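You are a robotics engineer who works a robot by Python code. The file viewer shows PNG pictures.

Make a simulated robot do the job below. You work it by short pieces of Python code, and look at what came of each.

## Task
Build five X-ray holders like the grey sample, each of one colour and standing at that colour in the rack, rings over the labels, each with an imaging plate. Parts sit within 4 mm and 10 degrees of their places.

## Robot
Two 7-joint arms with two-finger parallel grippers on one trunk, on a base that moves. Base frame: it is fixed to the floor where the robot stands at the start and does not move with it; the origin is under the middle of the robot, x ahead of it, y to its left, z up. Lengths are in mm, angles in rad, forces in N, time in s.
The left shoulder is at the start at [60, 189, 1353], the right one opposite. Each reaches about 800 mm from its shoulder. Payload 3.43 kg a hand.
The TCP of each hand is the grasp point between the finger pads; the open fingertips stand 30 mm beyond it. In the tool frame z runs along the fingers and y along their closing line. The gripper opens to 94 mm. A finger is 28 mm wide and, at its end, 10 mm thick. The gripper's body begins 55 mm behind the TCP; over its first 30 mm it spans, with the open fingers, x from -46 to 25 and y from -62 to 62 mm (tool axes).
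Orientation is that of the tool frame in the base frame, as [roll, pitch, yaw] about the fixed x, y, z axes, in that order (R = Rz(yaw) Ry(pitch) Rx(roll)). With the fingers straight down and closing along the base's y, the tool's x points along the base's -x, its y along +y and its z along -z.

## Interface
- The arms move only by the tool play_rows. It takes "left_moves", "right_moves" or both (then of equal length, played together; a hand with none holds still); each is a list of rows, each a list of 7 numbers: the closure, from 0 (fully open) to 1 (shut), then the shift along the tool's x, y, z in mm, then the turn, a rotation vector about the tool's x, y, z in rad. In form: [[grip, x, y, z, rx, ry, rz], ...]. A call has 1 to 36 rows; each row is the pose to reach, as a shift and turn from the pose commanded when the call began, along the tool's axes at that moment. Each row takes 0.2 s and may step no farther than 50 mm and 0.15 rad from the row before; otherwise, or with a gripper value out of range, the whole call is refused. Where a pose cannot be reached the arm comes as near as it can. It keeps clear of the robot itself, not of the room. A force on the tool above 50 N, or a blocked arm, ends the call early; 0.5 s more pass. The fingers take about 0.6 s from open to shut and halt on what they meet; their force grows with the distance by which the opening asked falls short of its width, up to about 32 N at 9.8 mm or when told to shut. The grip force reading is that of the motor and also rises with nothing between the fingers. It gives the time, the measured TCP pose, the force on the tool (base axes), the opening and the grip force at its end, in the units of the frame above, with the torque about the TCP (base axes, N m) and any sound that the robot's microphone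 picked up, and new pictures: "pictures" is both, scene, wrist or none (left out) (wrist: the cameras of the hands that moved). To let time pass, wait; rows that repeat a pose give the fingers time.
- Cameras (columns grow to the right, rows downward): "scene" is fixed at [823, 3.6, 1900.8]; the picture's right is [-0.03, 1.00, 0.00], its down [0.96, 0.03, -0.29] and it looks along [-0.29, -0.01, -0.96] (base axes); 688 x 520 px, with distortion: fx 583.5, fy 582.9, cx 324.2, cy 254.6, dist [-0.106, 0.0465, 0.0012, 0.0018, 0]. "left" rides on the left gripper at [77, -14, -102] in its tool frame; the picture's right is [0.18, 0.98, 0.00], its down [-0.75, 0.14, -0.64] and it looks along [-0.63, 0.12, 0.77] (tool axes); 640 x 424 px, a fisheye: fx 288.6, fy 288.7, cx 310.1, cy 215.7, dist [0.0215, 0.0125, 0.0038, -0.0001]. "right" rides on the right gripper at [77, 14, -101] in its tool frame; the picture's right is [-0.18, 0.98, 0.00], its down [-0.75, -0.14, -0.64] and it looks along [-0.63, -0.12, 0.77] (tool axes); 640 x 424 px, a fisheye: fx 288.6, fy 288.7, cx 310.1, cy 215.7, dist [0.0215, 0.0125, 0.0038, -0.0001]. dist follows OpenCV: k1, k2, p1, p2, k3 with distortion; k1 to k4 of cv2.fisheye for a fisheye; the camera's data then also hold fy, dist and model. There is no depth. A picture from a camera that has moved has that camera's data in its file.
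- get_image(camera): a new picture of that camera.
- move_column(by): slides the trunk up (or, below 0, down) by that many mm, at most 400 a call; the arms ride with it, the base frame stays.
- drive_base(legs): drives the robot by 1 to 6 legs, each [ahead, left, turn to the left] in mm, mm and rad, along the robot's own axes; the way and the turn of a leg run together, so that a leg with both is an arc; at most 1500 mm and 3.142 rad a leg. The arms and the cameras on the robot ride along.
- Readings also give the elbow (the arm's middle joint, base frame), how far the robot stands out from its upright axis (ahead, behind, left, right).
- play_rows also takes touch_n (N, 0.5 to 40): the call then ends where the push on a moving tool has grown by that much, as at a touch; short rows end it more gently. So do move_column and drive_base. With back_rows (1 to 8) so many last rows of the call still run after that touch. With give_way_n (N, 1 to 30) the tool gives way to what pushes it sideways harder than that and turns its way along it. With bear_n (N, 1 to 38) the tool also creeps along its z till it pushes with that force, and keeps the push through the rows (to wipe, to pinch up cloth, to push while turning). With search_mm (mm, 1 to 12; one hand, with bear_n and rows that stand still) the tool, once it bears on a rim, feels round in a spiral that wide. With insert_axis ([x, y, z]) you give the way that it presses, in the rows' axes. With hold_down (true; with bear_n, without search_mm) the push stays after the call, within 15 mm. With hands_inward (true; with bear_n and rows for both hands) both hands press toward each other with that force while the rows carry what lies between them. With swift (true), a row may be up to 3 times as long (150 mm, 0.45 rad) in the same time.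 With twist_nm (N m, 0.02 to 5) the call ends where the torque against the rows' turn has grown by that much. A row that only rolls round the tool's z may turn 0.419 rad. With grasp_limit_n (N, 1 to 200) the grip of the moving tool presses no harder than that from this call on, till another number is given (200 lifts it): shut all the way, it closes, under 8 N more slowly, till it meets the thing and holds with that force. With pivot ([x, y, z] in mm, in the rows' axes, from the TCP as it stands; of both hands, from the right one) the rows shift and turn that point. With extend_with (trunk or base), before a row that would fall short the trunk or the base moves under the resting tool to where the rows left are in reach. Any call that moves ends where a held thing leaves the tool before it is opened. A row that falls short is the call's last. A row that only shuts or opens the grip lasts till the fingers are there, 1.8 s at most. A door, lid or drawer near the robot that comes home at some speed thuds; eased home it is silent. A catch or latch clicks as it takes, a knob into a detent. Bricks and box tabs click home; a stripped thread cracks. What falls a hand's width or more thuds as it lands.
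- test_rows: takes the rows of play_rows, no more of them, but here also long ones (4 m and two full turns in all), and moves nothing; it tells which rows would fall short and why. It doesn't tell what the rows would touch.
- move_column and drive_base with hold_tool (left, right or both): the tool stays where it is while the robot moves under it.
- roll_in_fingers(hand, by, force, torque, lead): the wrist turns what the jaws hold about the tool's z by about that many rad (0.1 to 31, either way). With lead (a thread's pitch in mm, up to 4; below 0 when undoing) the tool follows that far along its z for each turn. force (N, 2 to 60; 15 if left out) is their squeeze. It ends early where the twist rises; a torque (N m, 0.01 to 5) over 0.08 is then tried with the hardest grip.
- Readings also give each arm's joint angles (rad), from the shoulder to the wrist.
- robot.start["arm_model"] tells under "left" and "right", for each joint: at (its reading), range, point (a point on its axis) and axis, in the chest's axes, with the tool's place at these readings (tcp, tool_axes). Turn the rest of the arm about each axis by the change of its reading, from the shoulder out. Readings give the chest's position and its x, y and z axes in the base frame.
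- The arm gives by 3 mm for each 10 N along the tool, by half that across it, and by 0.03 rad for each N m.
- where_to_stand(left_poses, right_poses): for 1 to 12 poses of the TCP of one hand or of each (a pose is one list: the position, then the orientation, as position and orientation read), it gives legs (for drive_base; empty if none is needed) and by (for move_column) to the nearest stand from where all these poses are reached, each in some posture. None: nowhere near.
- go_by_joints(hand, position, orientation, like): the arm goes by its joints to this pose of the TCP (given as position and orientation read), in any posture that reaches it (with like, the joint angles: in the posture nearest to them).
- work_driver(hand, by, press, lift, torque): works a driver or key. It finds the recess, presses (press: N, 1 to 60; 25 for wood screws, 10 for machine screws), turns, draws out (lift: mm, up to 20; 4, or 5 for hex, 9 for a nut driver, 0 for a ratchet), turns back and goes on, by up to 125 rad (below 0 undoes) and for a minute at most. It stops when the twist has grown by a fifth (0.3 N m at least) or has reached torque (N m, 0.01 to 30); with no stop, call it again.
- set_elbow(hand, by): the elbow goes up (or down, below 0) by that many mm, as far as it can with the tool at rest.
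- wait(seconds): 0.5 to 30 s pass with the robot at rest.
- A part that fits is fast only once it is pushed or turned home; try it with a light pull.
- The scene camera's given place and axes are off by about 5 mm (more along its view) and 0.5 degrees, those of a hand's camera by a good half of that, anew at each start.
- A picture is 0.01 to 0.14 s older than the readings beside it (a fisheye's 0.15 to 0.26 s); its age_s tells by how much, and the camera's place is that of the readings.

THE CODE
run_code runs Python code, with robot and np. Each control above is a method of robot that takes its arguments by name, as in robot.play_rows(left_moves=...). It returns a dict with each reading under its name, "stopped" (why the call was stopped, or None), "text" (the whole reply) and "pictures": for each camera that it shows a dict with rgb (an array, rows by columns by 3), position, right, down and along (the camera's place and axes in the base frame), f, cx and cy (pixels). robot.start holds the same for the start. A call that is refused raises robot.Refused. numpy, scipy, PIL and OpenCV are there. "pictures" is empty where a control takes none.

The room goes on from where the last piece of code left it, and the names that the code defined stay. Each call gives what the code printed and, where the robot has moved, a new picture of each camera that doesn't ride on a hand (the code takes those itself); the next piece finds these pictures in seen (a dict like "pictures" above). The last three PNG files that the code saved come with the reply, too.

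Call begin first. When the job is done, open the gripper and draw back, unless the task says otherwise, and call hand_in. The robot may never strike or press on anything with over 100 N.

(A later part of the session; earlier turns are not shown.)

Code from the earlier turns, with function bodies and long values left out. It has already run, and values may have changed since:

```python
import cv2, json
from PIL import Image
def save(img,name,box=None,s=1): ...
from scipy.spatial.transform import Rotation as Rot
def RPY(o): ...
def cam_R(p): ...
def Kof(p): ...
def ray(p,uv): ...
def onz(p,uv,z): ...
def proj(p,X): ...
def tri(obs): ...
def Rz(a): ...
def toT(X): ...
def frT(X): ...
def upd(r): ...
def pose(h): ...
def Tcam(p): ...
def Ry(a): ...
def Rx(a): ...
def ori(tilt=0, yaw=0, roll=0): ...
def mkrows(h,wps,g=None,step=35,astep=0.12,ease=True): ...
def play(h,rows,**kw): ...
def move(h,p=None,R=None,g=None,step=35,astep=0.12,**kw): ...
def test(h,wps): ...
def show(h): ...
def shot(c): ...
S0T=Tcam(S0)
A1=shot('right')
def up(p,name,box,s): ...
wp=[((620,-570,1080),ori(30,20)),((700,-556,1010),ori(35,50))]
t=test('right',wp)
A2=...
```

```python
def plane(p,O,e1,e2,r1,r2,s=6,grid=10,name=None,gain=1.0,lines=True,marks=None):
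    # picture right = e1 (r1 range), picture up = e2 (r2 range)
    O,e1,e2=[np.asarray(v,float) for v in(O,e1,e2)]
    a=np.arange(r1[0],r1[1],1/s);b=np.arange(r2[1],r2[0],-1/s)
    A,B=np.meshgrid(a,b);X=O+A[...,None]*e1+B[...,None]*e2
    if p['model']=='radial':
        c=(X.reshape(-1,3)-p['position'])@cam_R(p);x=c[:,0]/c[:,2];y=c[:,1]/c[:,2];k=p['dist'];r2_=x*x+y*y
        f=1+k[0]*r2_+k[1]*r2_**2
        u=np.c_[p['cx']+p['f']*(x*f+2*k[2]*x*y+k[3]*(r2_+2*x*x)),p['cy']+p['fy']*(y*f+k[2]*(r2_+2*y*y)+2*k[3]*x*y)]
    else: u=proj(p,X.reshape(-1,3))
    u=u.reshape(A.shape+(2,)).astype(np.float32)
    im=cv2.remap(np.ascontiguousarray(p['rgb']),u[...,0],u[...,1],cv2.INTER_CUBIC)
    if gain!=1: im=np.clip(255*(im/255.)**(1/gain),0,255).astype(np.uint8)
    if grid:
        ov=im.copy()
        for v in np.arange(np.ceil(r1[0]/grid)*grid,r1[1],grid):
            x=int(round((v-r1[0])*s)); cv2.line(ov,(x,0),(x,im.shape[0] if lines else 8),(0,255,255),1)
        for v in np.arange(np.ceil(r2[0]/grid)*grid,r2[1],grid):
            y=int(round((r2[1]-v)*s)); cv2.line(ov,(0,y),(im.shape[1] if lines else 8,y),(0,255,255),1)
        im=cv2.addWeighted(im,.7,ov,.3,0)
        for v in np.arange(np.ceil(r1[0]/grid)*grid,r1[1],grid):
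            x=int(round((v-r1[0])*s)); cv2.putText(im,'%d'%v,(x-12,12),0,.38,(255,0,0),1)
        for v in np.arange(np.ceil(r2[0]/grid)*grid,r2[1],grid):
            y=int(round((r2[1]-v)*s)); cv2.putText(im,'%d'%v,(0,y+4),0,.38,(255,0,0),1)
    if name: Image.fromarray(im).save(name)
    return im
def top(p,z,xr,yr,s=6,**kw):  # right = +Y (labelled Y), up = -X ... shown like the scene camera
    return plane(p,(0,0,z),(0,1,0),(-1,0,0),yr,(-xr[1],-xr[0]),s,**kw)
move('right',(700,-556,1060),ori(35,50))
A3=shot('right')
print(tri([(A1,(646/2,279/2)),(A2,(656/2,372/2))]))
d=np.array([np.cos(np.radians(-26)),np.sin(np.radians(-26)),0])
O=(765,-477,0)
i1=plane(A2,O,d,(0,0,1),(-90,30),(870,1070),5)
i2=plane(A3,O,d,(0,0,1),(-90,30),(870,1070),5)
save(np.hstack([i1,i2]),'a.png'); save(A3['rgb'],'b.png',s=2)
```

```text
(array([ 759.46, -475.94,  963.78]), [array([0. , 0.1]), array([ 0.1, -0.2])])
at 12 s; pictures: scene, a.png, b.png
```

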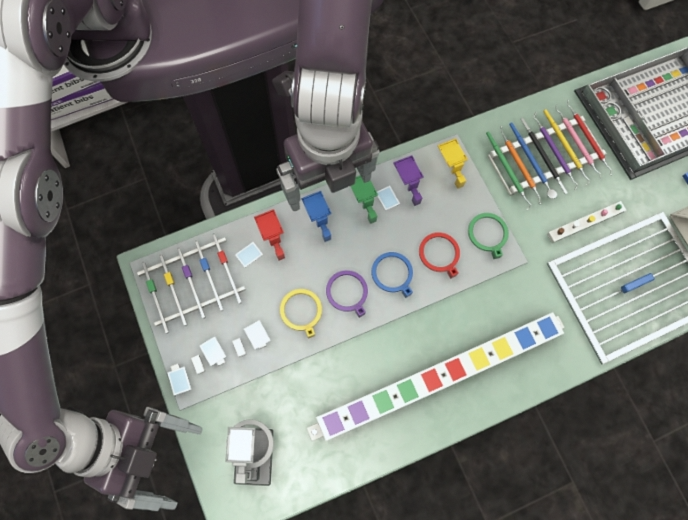

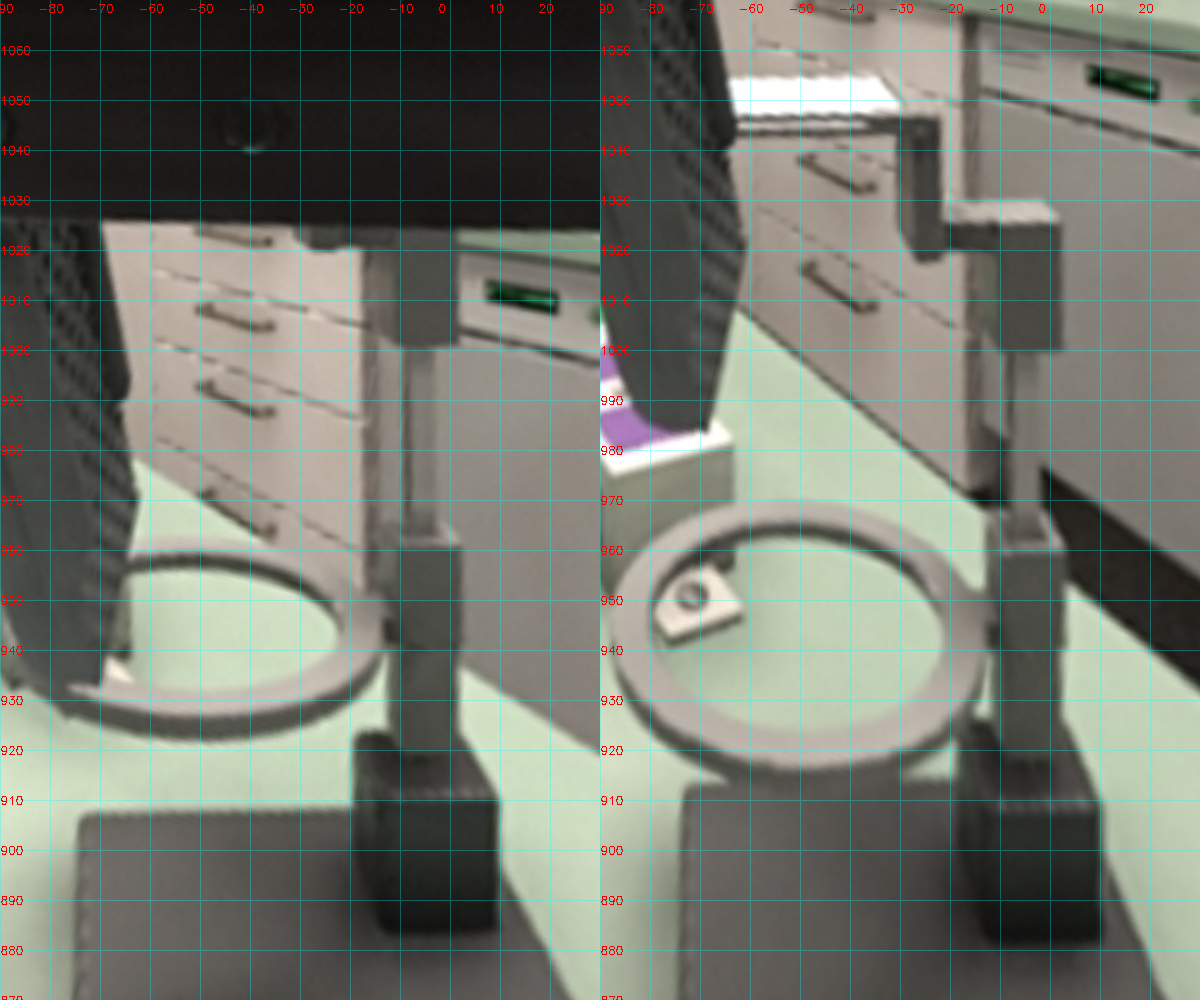

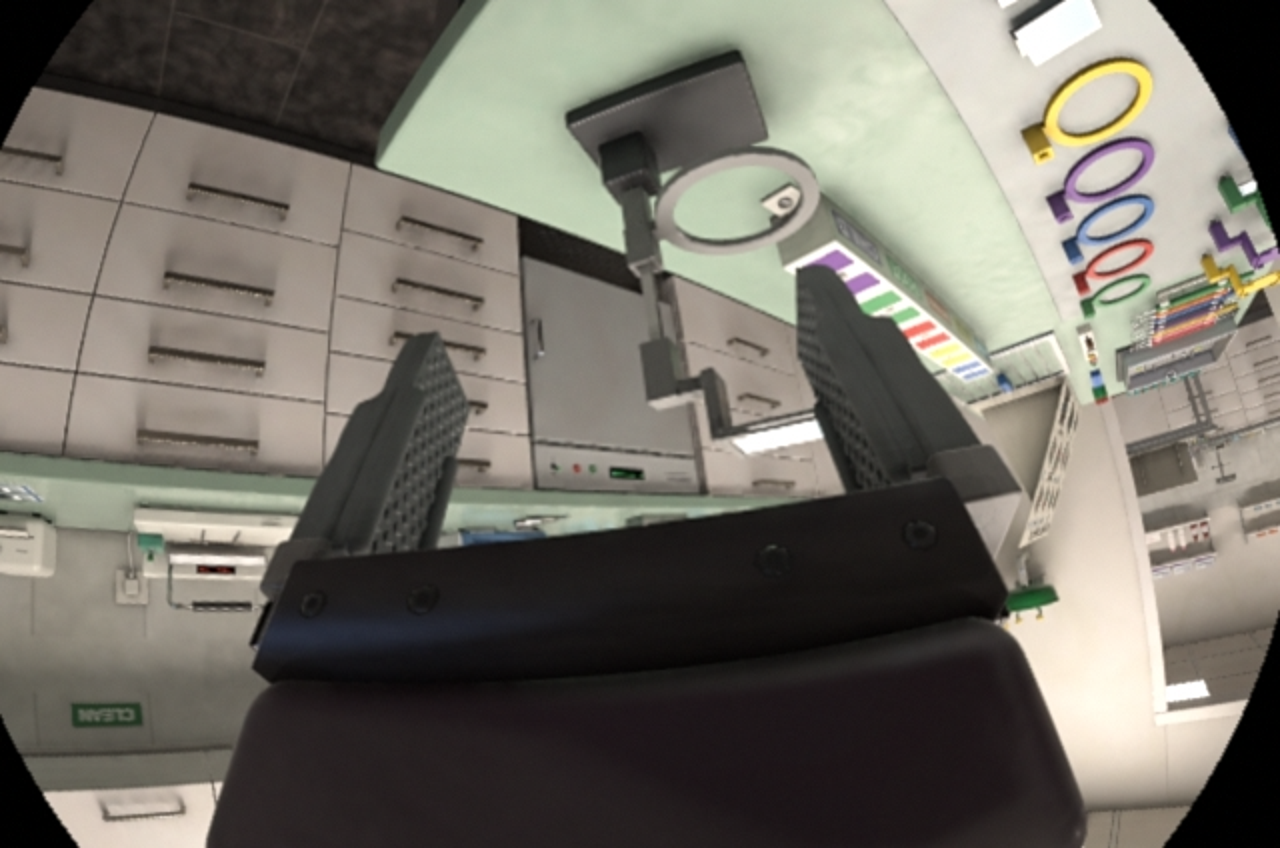

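```python
move('right',(620,-560,1070),ori(25,20))
move('right',(570,-470,980),ori(10,0))
B1=shot('right'); save(B1['rgb'],'a.png',s=2)
move('right',(600,-440,980),ori(0,0))
B2=shot('right'); save(B2['rgb'],'b.png',s=2)
```

```text
off target right [ 0.09  2.34 -2.4 ] 0.007613884475259457
at 18 s; pictures: scene, a.png, b.png
```

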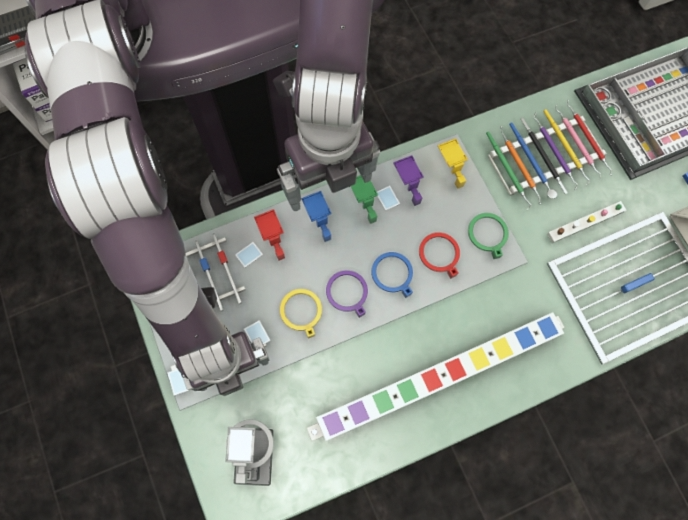

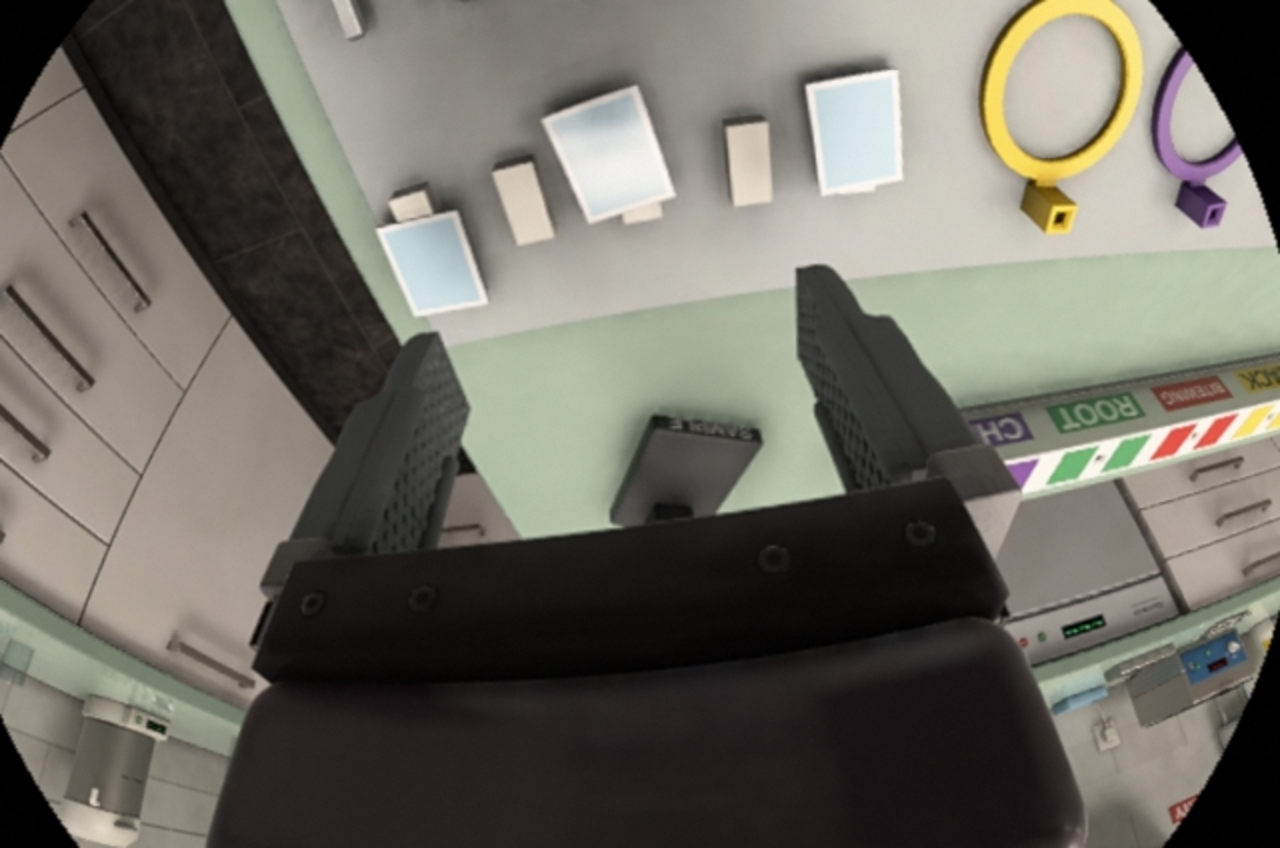

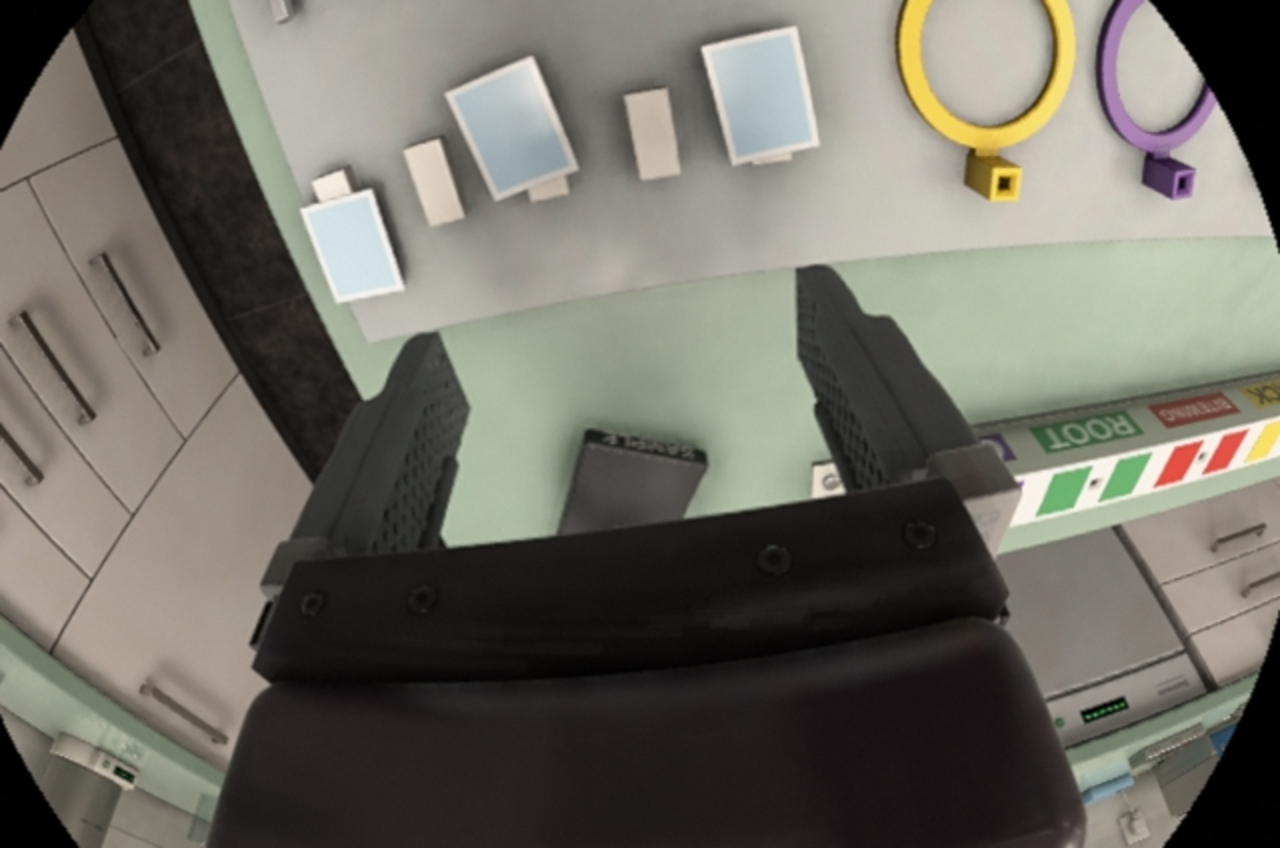

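```python
SH=[]
def shotw(h):
    p=shot(h); p['tcp'],p['R']=pose(h); p['hand']=h; SH.append(p); return p
move('left',(450,0,1150),ori(0,0))
move('right',(450,-450,990),ori(0,0))
C1=shotw('right'); save(C1['rgb'],'a.png',s=2)
move('right',(400,-300,1020),ori(10,0))
C2=shotw('right'); save(C2['rgb'],'b.png',s=2)
move('right',(400,-400,980),ori(30,70))
show('right')
C3=shotw('right'); save(C3['rgb'],'c.png',s=2)
```

```text
off target right [0.9  2.36 2.5 ] 0.002030529725916898
off target right [ 1.57 -3.86 -1.8 ] 0.0033399932182698526
right p [ 398.07 -400.1   979.9 ] z [ 0.18  0.47 -0.87] y [-0.94  0.34 -0.01] F [ 0.18 -0.08  0.1 ] w 94.2 gf 0.0 q [0.389, 1.045, 0.412, 2.14, -0.927, -0.677, -0.801]
at 29 s; pictures: scene, a.png, b.png, c.png
```

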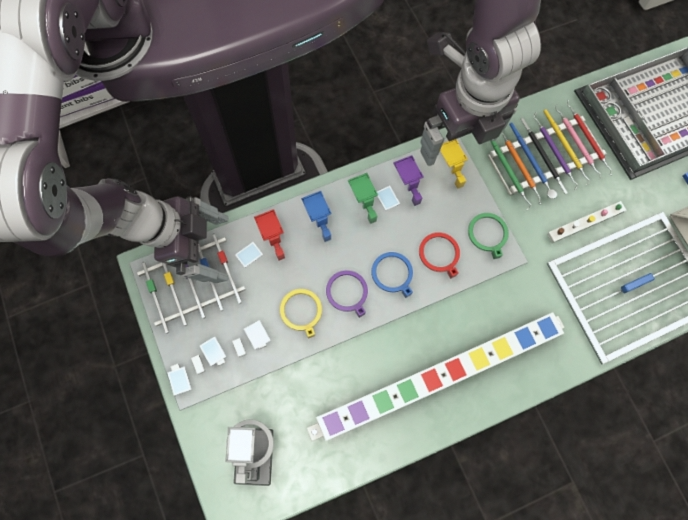

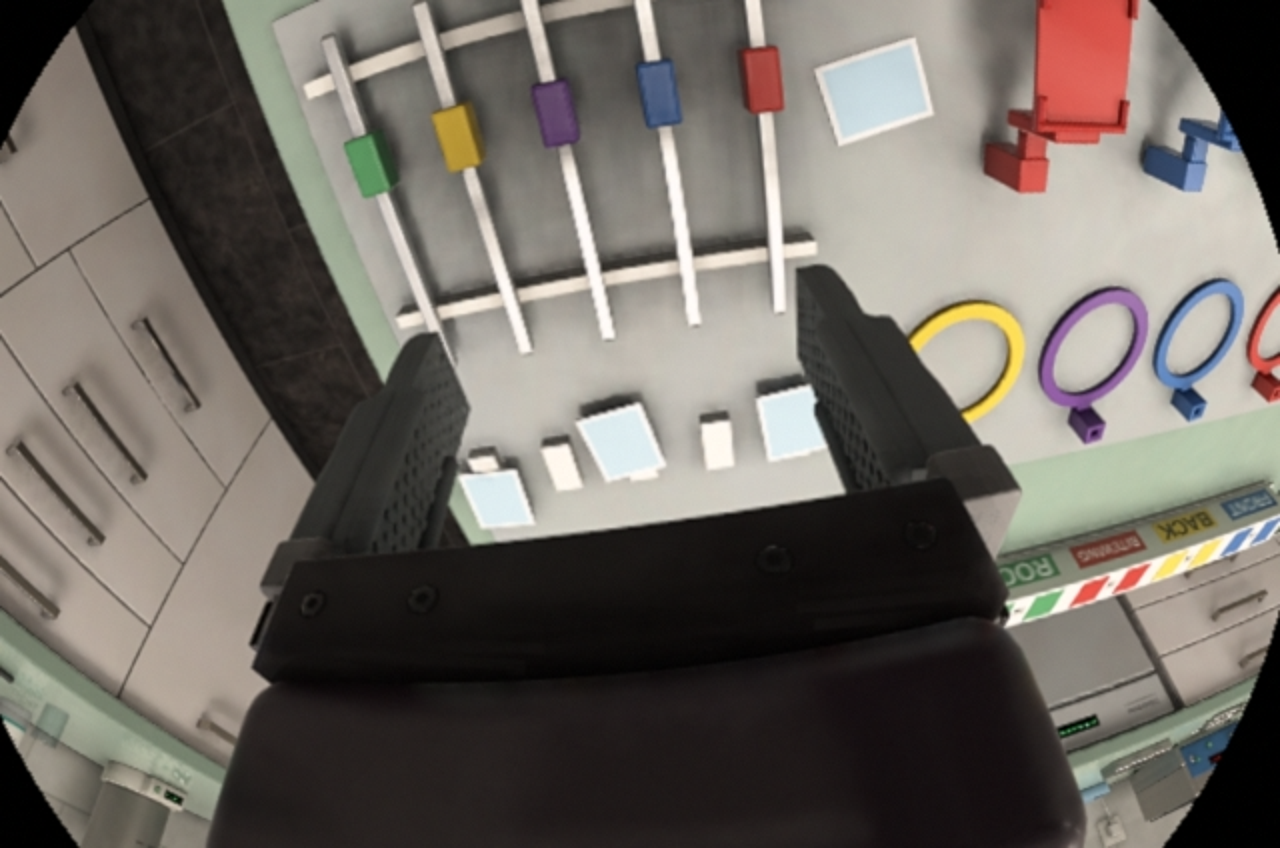

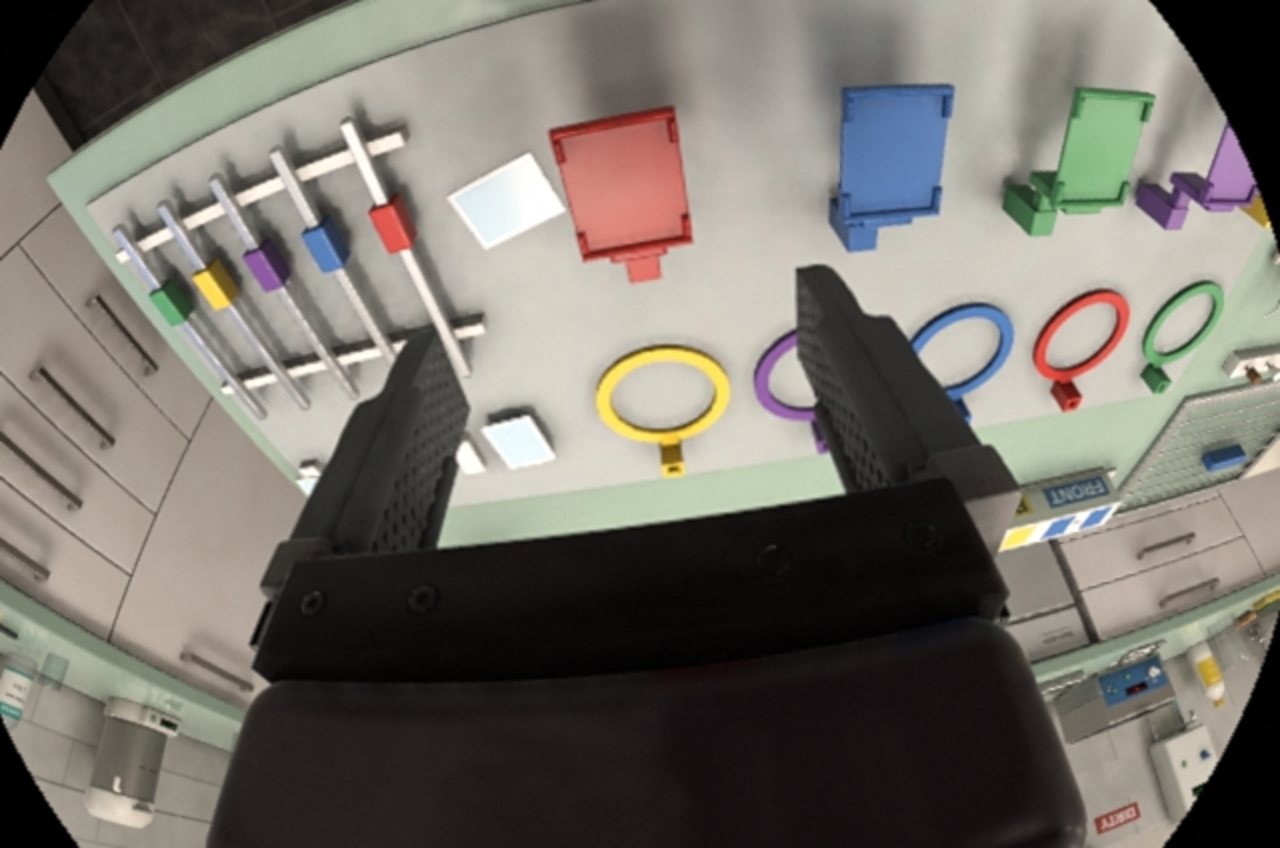

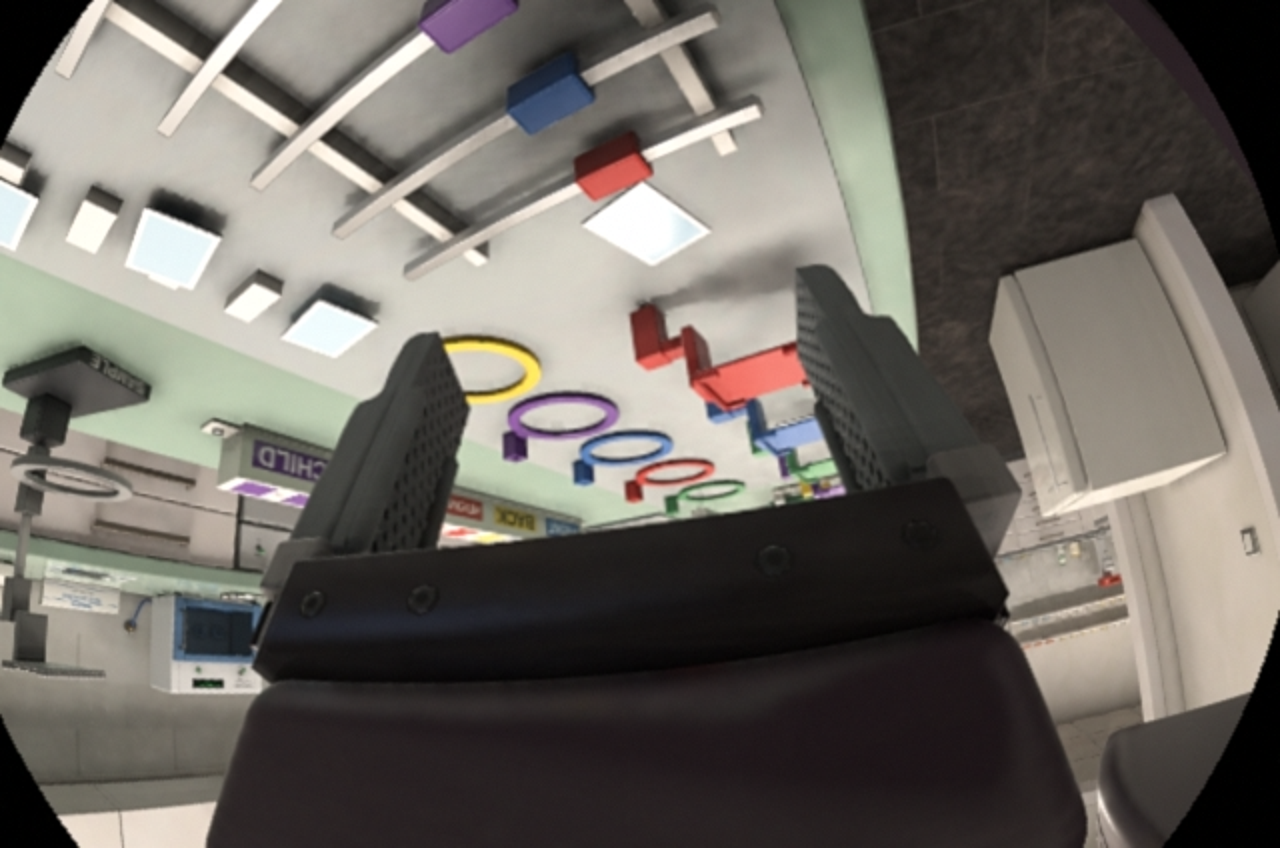

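```python
def goto(h,p=None,R=None,g=None,tol=0.35,atol=0.004,n=3,**kw):
    p0,R0=pose(h); p=p0 if p is None else np.asarray(p,float); R=R0 if R is None else R
    r=move(h,p,R,g,**kw)
    for i in range(n):
        if r['stopped']: break
        q,Q=pose(h); e=np.linalg.norm(q-p); ea=np.linalg.norm(Rot.from_matrix(Q.T@R).as_rotvec())
        if (e<tol and ea<atol) or e>12 or ea>0.1: break
        rows=mkrows(h,[(p,R)]); r=play(h,rows+rows[-1:])
    return r
def tour(h,L):
    for p,R in L:
        t=test(h,[(p,R)])
        if not t.startswith('every'): print(p,t); continue
        move(h,p,R); robot.wait(seconds=0.5); upd(robot.wait(seconds=0.5)); shotw(h)
move('right',(430,-400,1050),ori(10,30))
n0=len(SH)
tour('right',[((450,-330,1040),ori(0,0)),((560,-300,1000),ori(0,0)),((580,-280,1000),ori(0,35)),((600,-250,1020),ori(10,-40)),((560,-330,1100),ori(5,0)),((680,-250,1000),ori(20,0)),((700,-200,980),ori(25,25)),((660,-300,990),ori(25,-20)),((640,-200,1060),ori(15,0)),((520,-330,1080),ori(-10,0))])
print(len(SH)-n0)
ims=[p['rgb'] for p in SH[n0:]]
while len(ims)%3: ims.append(ims[0]*0)
save(np.vstack([np.hstack(ims[i:i+3]) for i in range(0,len(ims),3)]),'a.png')
```

```text
off target right [ 1.74  1.89 -1.6 ] 0.008645675468962421
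10
at 62 s; pictures: scene, a.png
```

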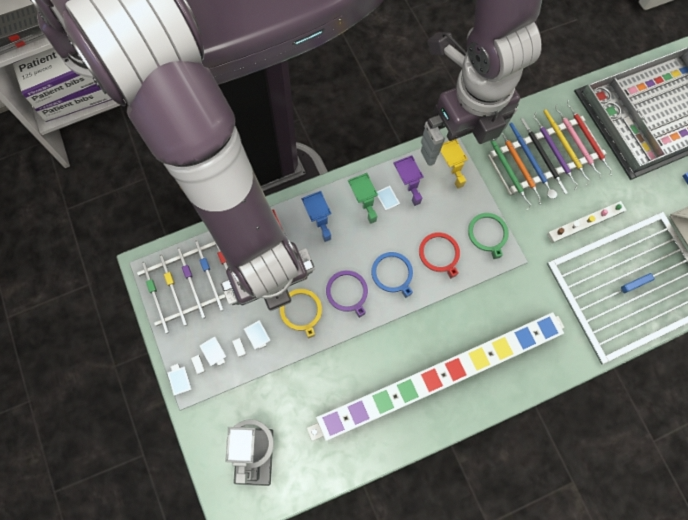

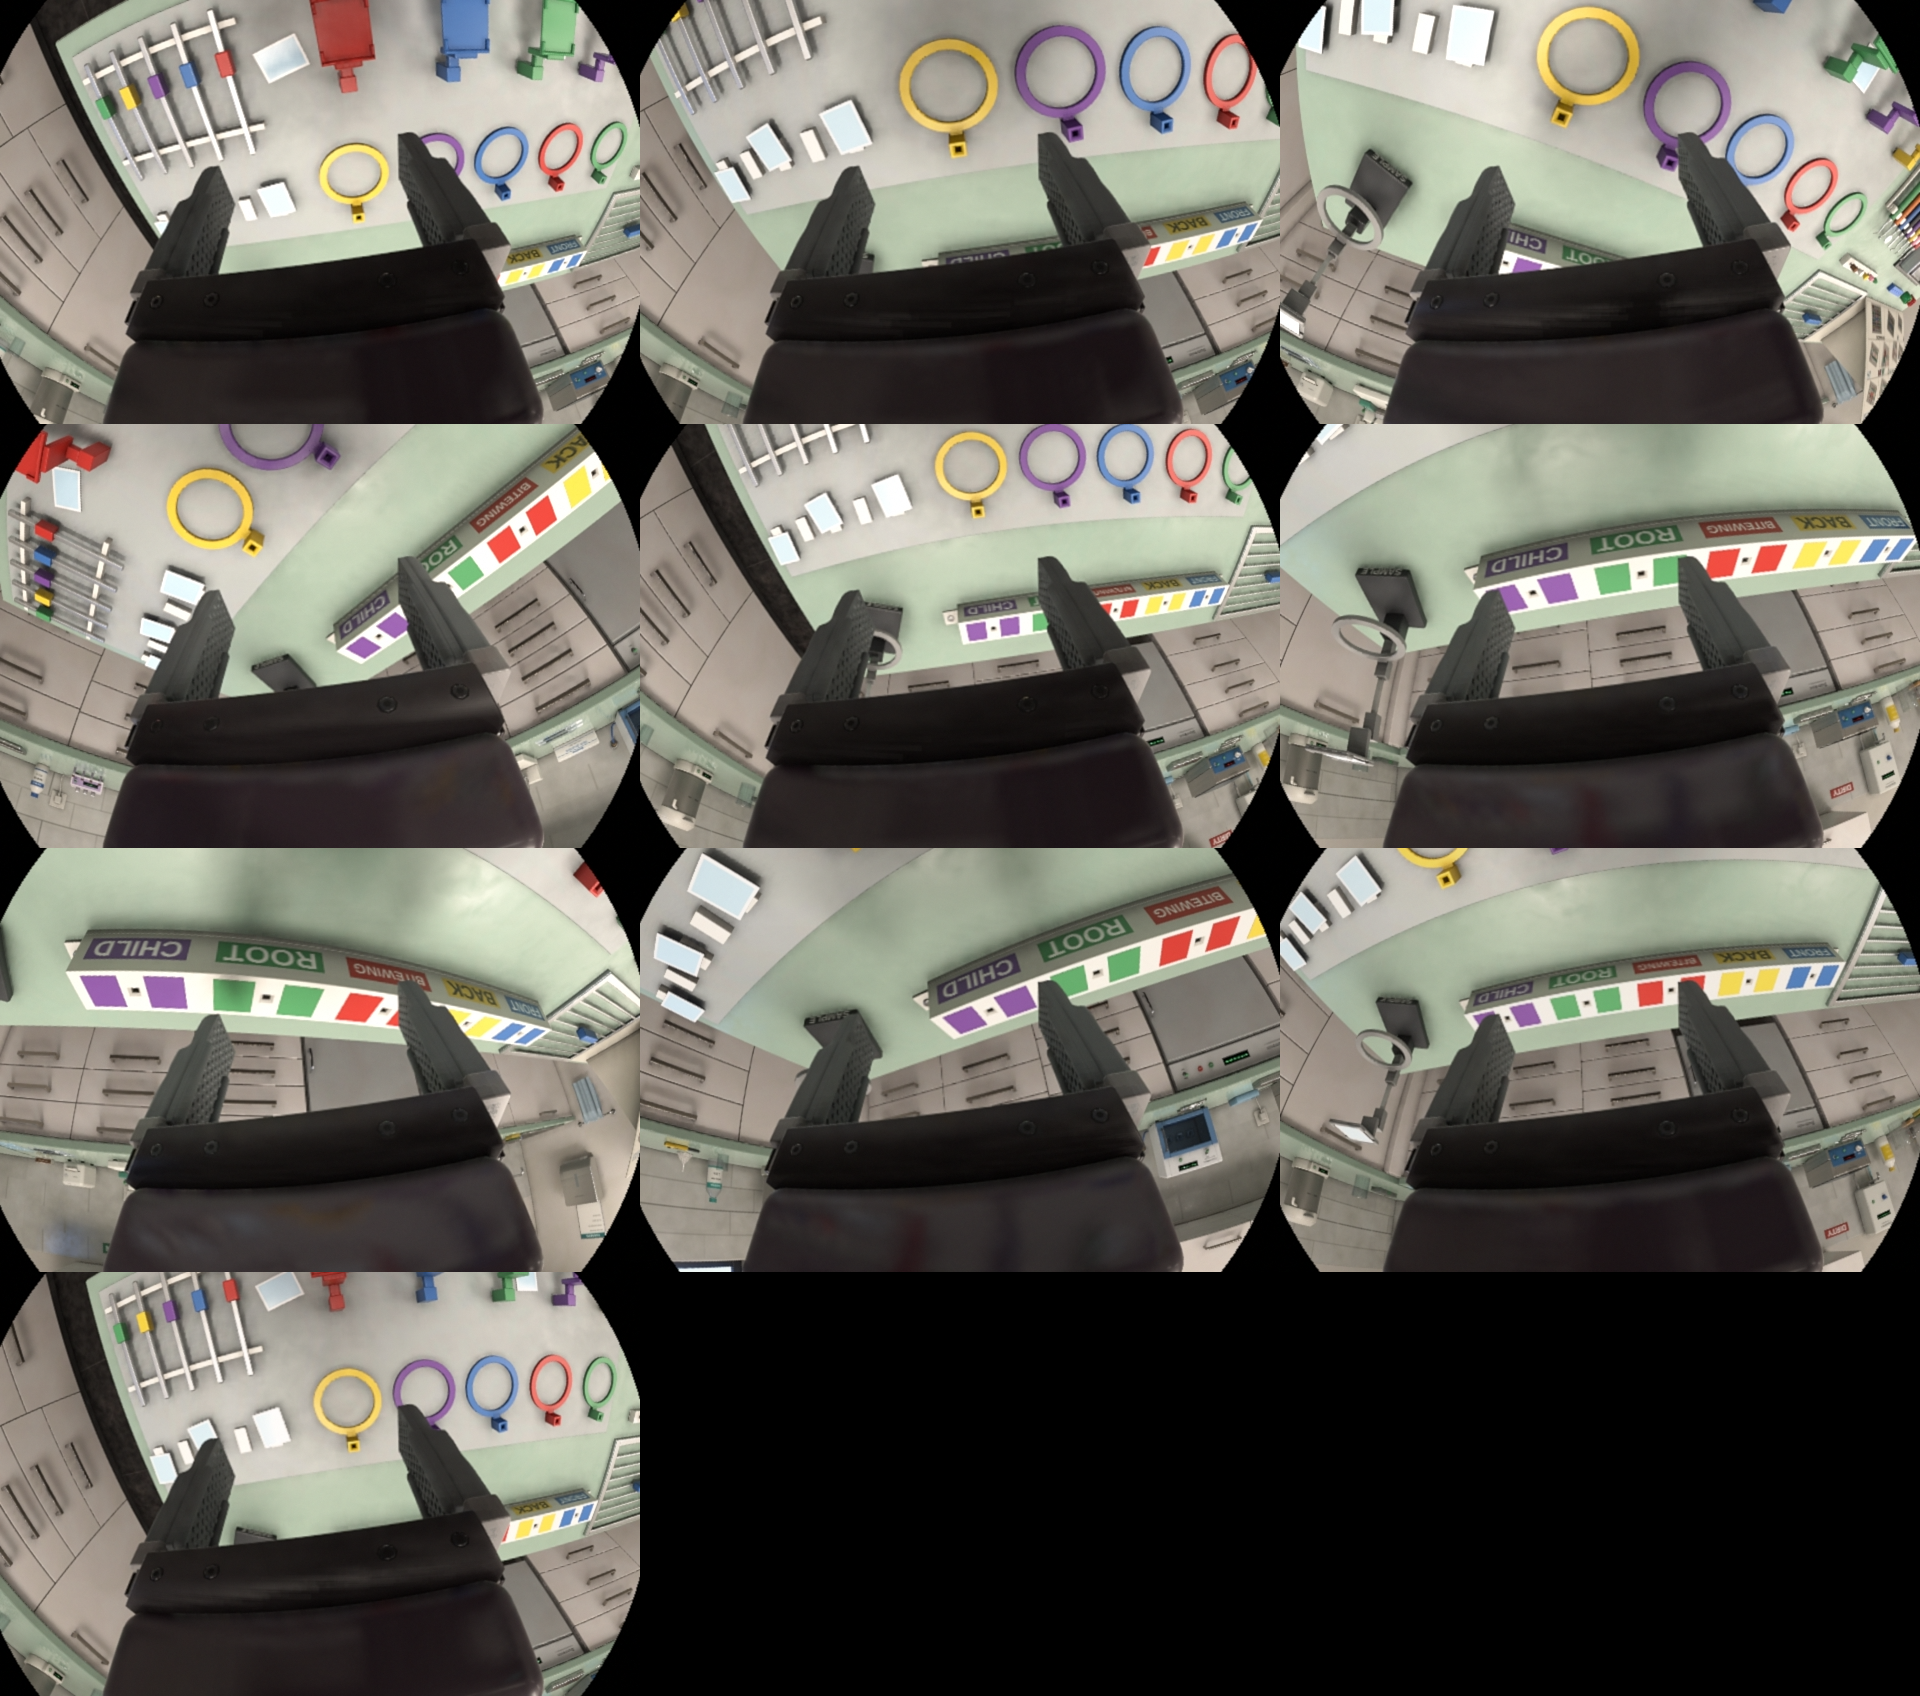

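```python
move('right',(450,-480,1100),ori(0,0))
n1=len(SH)
tour('left',[((440,20,1040),ori(0,0)),((430,-130,1040),ori(0,0)),((560,-120,1000),ori(0,0)),((580,-40,1000),ori(0,-35)),((600,-60,1020),ori(10,40)),((560,0,1100),ori(5,0)),((680,0,1000),ori(20,0)),((700,-60,980),ori(25,-25)),((660,-60,990),ori(25,25)),((640,-150,1060),ori(15,0)),((520,30,1080),ori(-10,0)),((570,60,980),ori(0,0))])
print(len(SH)-n1)
ims=[p['rgb'] for p in SH[n1:]]
while len(ims)%3: ims.append(ims[0]*0)
save(np.vstack([np.hstack(ims[i:i+3]) for i in range(0,len(ims),3)]),'a.png')
```

```text
off target left [-0.28  2.53  2.3 ] 0.0070482007350336105
off target left [-0.86 -1.69 -2.7 ] 0.0036660232715144056
(520, 30, 1080) left hand would fall short: row 1 (row 1: joint 5 at its end (1 is at the shoulder); short by 194.0 mm and 0.384 rad; another posture of the arm reaches the last pose; with extend_with the robot looks for a place from which the rows are in reach)
(570, 60, 980) left hand would fall short: row 1 (row 1: joint 5 at its end (1 is at the shoulder); short by 188.0 mm and 0.209 rad; another posture of the arm reaches the last pose; with extend_with the robot looks for a place from which the rows are in reach)
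10
at 94 s; pictures: scene, a.png
```

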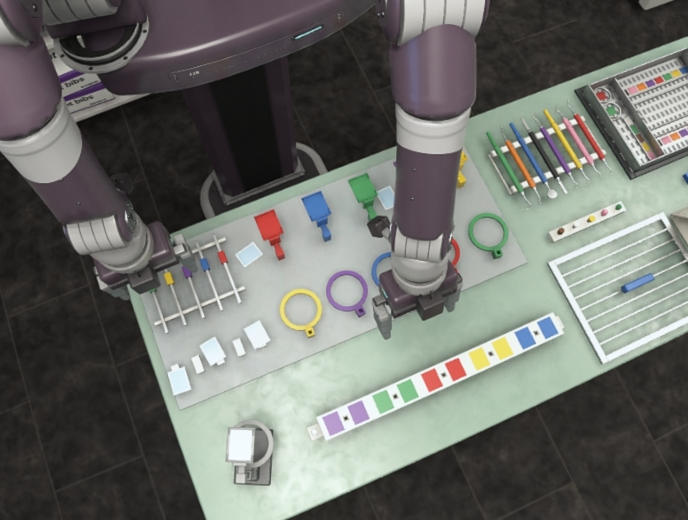

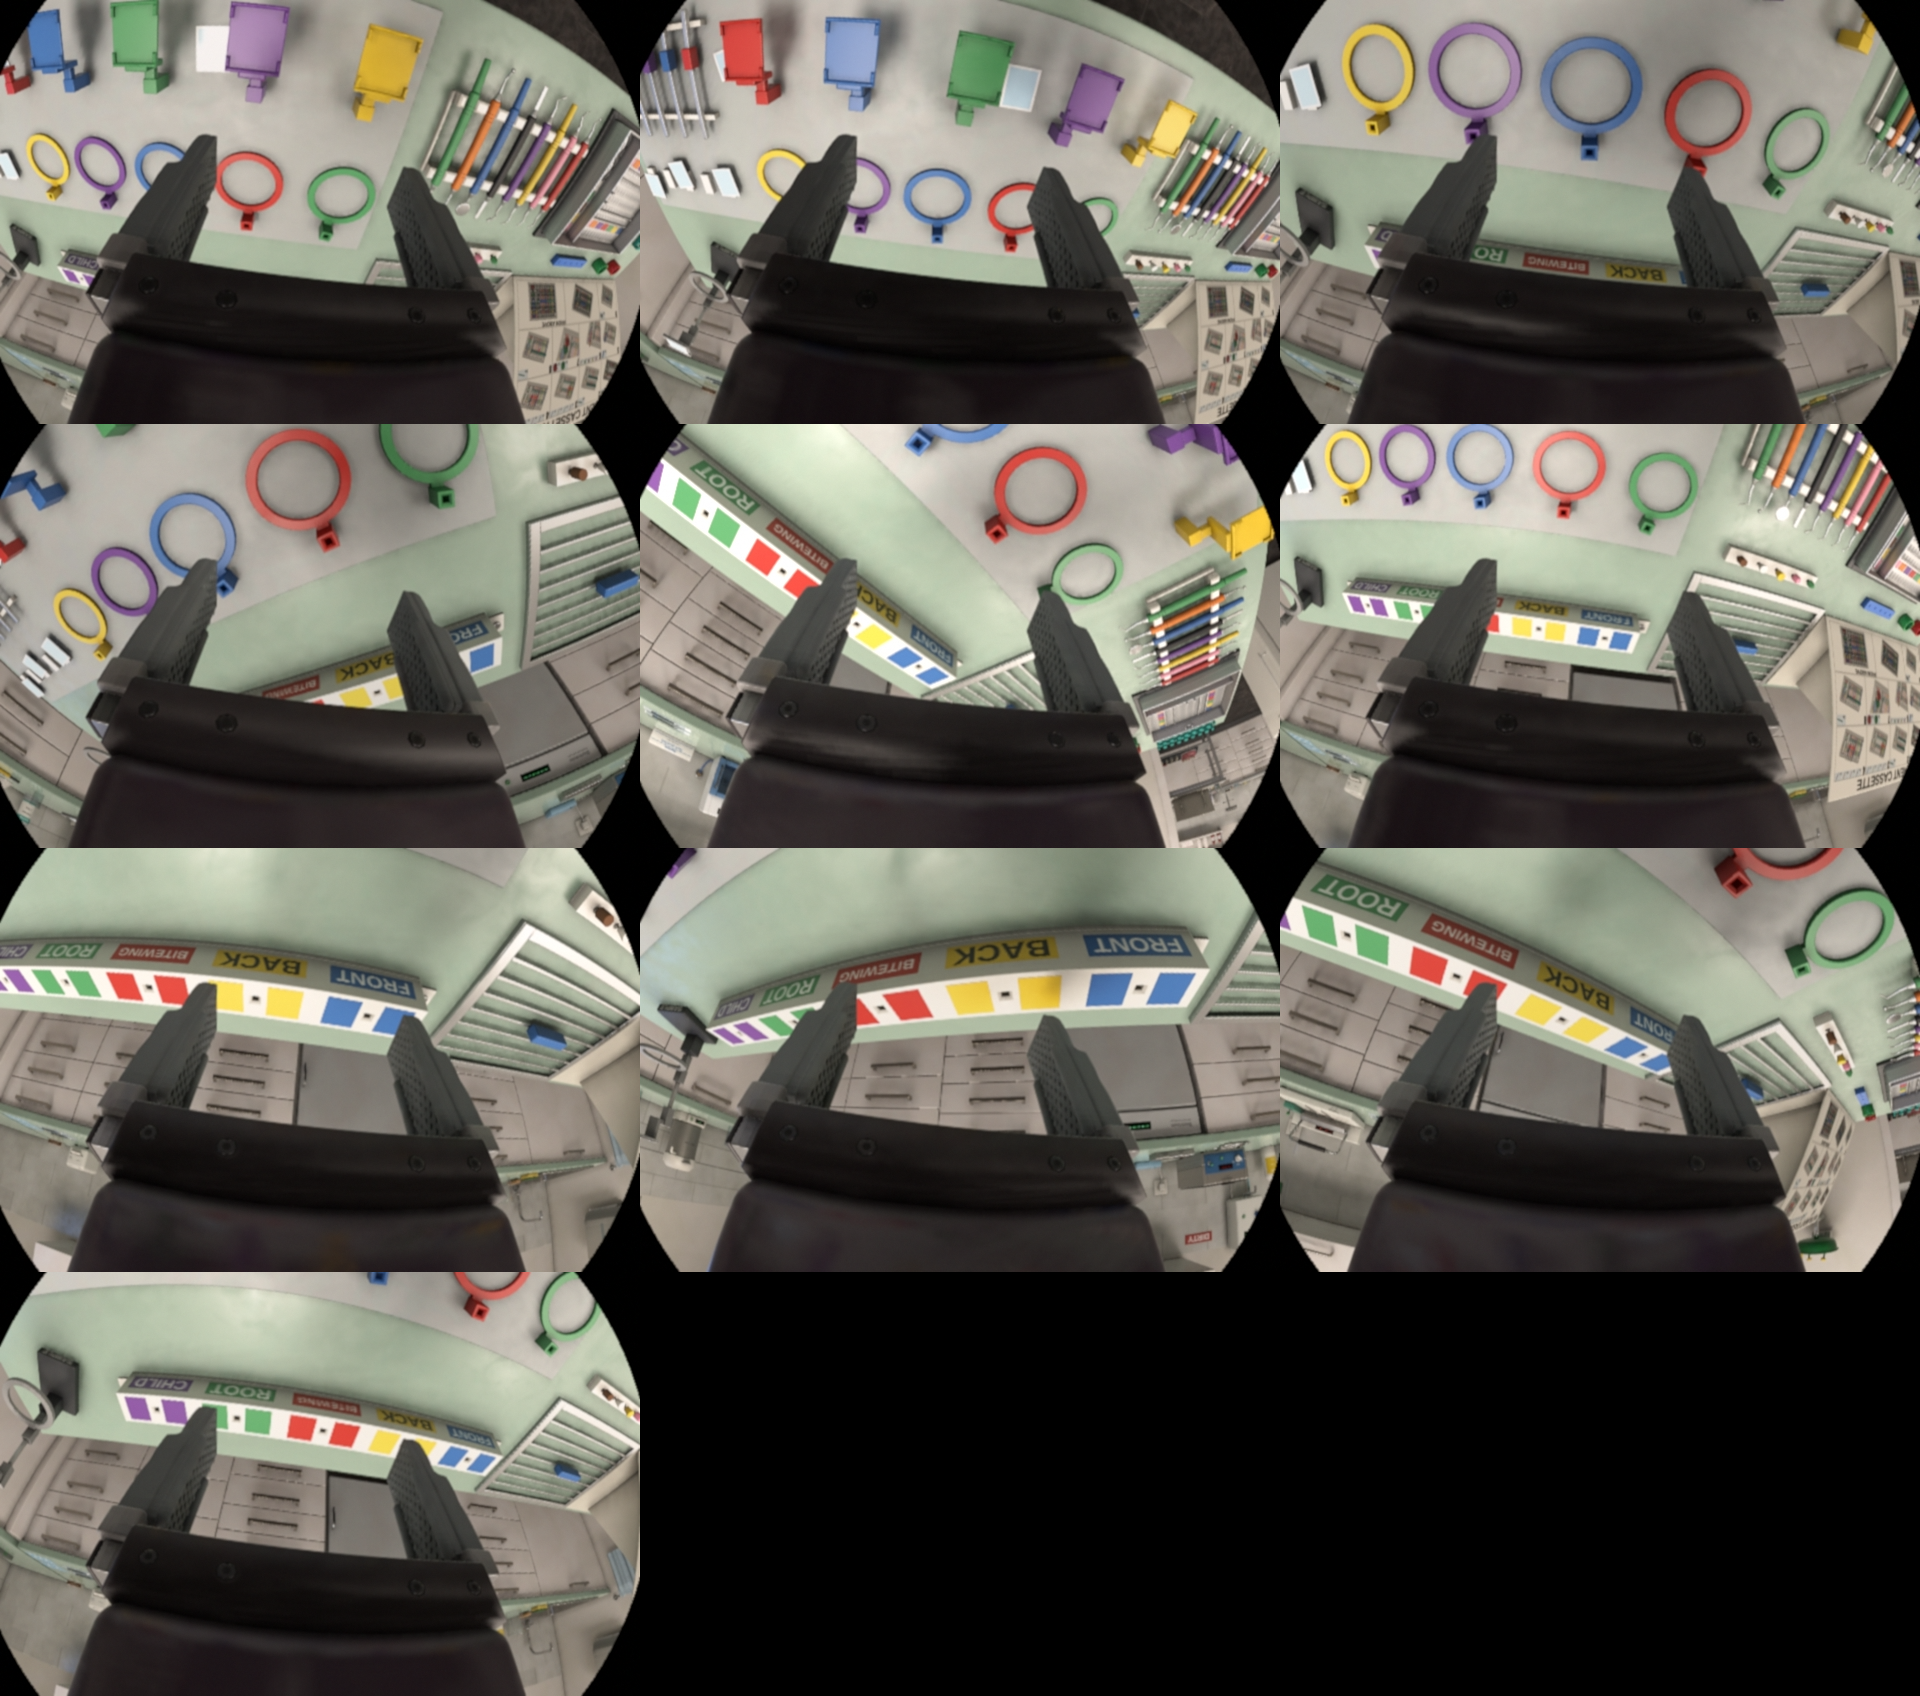

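```python
from scipy import ndimage as ndi
from scipy.optimize import least_squares
show('left')
def rect(p,c,half,s=3):
    im=plane(p,(c[0],c[1],c[2]),(1,0,0),(0,-1,0),(-half,half),(-half,half),s,grid=0)  # col=+X,row=+Y
    return im.astype(float)
def chroma(im): return im.max(2)-im.min(2)
def blob(p,c,half,inner=False,s=3):
    uv=proj(p,c)
    if not(5<uv[0]<p['rgb'].shape[1]-5 and 5<uv[1]<p['rgb'].shape[0]-5): return None
    im=rect(p,c,half,s); n=im.shape[0]; ch=chroma(im)
    if inner:
        m=ch<0.5*np.percentile(ch,90)+5
    else:
        ref=np.median(ch[n//2-12:n//2+12,n//2-12:n//2+12])
        if ref<40: return None
        m=ch>ref*0.55
    lab,_=ndi.label(m); l=lab[n//2,n//2]
    if l==0: return None
    m=ndi.binary_fill_holes(lab==l)
    if m[0].any() or m[-1].any() or m[:,0].any() or m[:,-1].any(): return None
    dm=ndi.binary_dilation(m,iterations=1 if inner else 6)
    if not inner and im.max(2)[dm].min()<95: return None
    if inner and np.percentile(im.max(2)[ndi.binary_erosion(m,iterations=8)],0.5)<110: return None
    cy,cx=ndi.center_of_mass(m)
    return np.array([c[0]+cx/s-half,c[1]+cy/s-half,c[2]]),m.sum()/s/s
FE={}
for i in range(5):
    for j,dy in enumerate((-20.5,20.5)): FE['p%d%d'%(i,j)]=np.array([744.5,-298.5+90*i+dy,914])
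for i,uv in enumerate([(301,310),(347,291),(392,272),(439.5,252),(488.5,232)]): FE['r%d'%i]=onz(S0T,uv,880)
SC=[S0T]
OBS=[]
for k,p in enumerate(SH+SC):
    for n,c in FE.items():
        b=blob(p,c,40 if n[0]=='r' else 24,inner=n[0]=='r')
        if b: OBS.append((k,n,proj(p,b[0]),b[1]))
for t in 'pr':
    A=np.array([o[3] for o in OBS if o[1][0]==t]);print(t,len(A),np.percentile(A,[0,10,50,90,100]))
medA={t:np.median([o[3] for o in OBS if o[1][0]==t]) for t in 'pr'}
OBS=[o for o in OBS if abs(o[3]/medA[o[1][0]]-1)<0.15]
names=list(FE)
def corr(p,d):
    q=dict(p);C=cam_R(p);q['position']=p['position']+C@d[:3];C2=C@Rot.from_rotvec(d[3:6]/100).as_matrix()
    q['right'],q['down'],q['along']=C2[:,0],C2[:,1],C2[:,2];return q
ALL=SH+SC
def res(x):
    D={'left':x[:6],'right':x[6:12],'scene':x[12:18]};P=x[18:].reshape(-1,3)
    cams=[corr(p,D[p.get('hand','scene')]) for p in ALL]
    r=[proj(cams[k],P[names.index(n)])-uv for k,n,uv,a in OBS]
    return np.r_[np.concatenate(r),x[:18]*np.array([.1,.1,.1,.5,.5,.5]*2+[.05,.05,.03,.3,.3,.3])]
x0=np.r_[np.zeros(18),np.concatenate([FE[n] for n in names])]
sol=least_squares(res,x0,loss='soft_l1',f_scale=0.3)
r=sol.fun[:-18].reshape(-1,2);print(len(r),'rms',np.sqrt((r**2).mean()),np.median(abs(r)))
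print(sol.x[:18].reshape(3,6))
for n,P in zip(names,sol.x[18:].reshape(-1,3)): print(n,P)
for k in range(len(ALL)):
    ii=[i for i,o in enumerate(OBS) if o[0]==k]
    if ii: print(k,len(ii),r[ii].mean(0),r[ii].std(0))
```

```text
left p [ 639.18 -151.6  1057.3 ] z [ 0.26  0.   -0.97] y [-0.  1.  0.] F [-0.13 -0.05  0.3 ] w 94.0 gf 0.1 q [-0.269, 1.187, -0.215, 1.754, 2.742, -0.173, -2.499]
p 87 [422.78 720.73 799.67 865.91 955.56]
r 32 [1830.22 2534.27 2699.06 2917.18 3014.67]
115 rms 0.3932878250159254 0.18895981336612522
[[-2.18  0.65  3.26 -0.25  0.99  0.33]
 [-0.35  3.12 -1.93 -0.05  0.54  0.74]
 [-0.57  2.21  8.07  0.07 -0.36 -0.15]]
p00 [ 740.97 -323.43  922.24]
p01 [ 740.94 -279.29  922.37]
p10 [ 740.82 -235.22  922.46]
p11 [ 740.49 -191.11  922.47]
p20 [ 740.35 -147.17  922.45]
p21 [ 740.17 -103.38  922.84]
p30 [740.31 -59.28 922.59]
p31 [740.26 -15.6  922.69]
p40 [739.71  27.95 923.21]
p41 [739.96  71.93 922.93]
r0 [ 540.37 -298.4   889.93]
r1 [ 540.7  -211.72  890.04]
r2 [ 540.8  -123.24  890.35]
r3 [540.   -28.55 890.92]
r4 [540.37  70.91 891.56]
0 5 [-0.04  0.2 ] [0.04 0.07]
1 3 [0.38 0.41] [0.11 0.08]
3 6 [-0.58 -0.36] [0.29 0.16]
4 6 [0.73 0.1 ] [0.31 0.12]
5 3 [-0.1  -0.69] [0.8  0.46]
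6 6 [0.09 0.32] [0.21 0.11]
7 10 [ 0.26 -0.21] [0.23 0.1 ]
8 7 [-0.06 -0.64] [0.14 0.06]
9 7 [0.01 0.4 ] [0.12 0.27]
10 5 [-0.31 -0.06] [0.36 0.13]
11 7 [-0.06  0.09] [0.2  0.13]
12 8 [-0.3   0.09] [0.23 0.1 ]
14 1 [-1.13  0.9 ] [0. 0.]
15 2 [0.26 0.18] [0.42 0.09]
16 2 [-0.43 -0.35] [0.3  0.31]
17 6 [-0.03  0.3 ] [0.17 0.16]
18 3 [ 0.11 -0.47] [0.08 0.16]
19 2 [-0.21  0.18] [0.16 0.06]
20 2 [ 0.71 -0.19] [0.54 0.15]
21 3 [-0.62 -0.23] [0.24 0.15]
22 6 [ 0.55 -0.04] [0.45 0.12]
23 15 [ 0.01 -0.  ] [0.15 0.11]
at 94 s; pictures: none, as the robot has not moved
```

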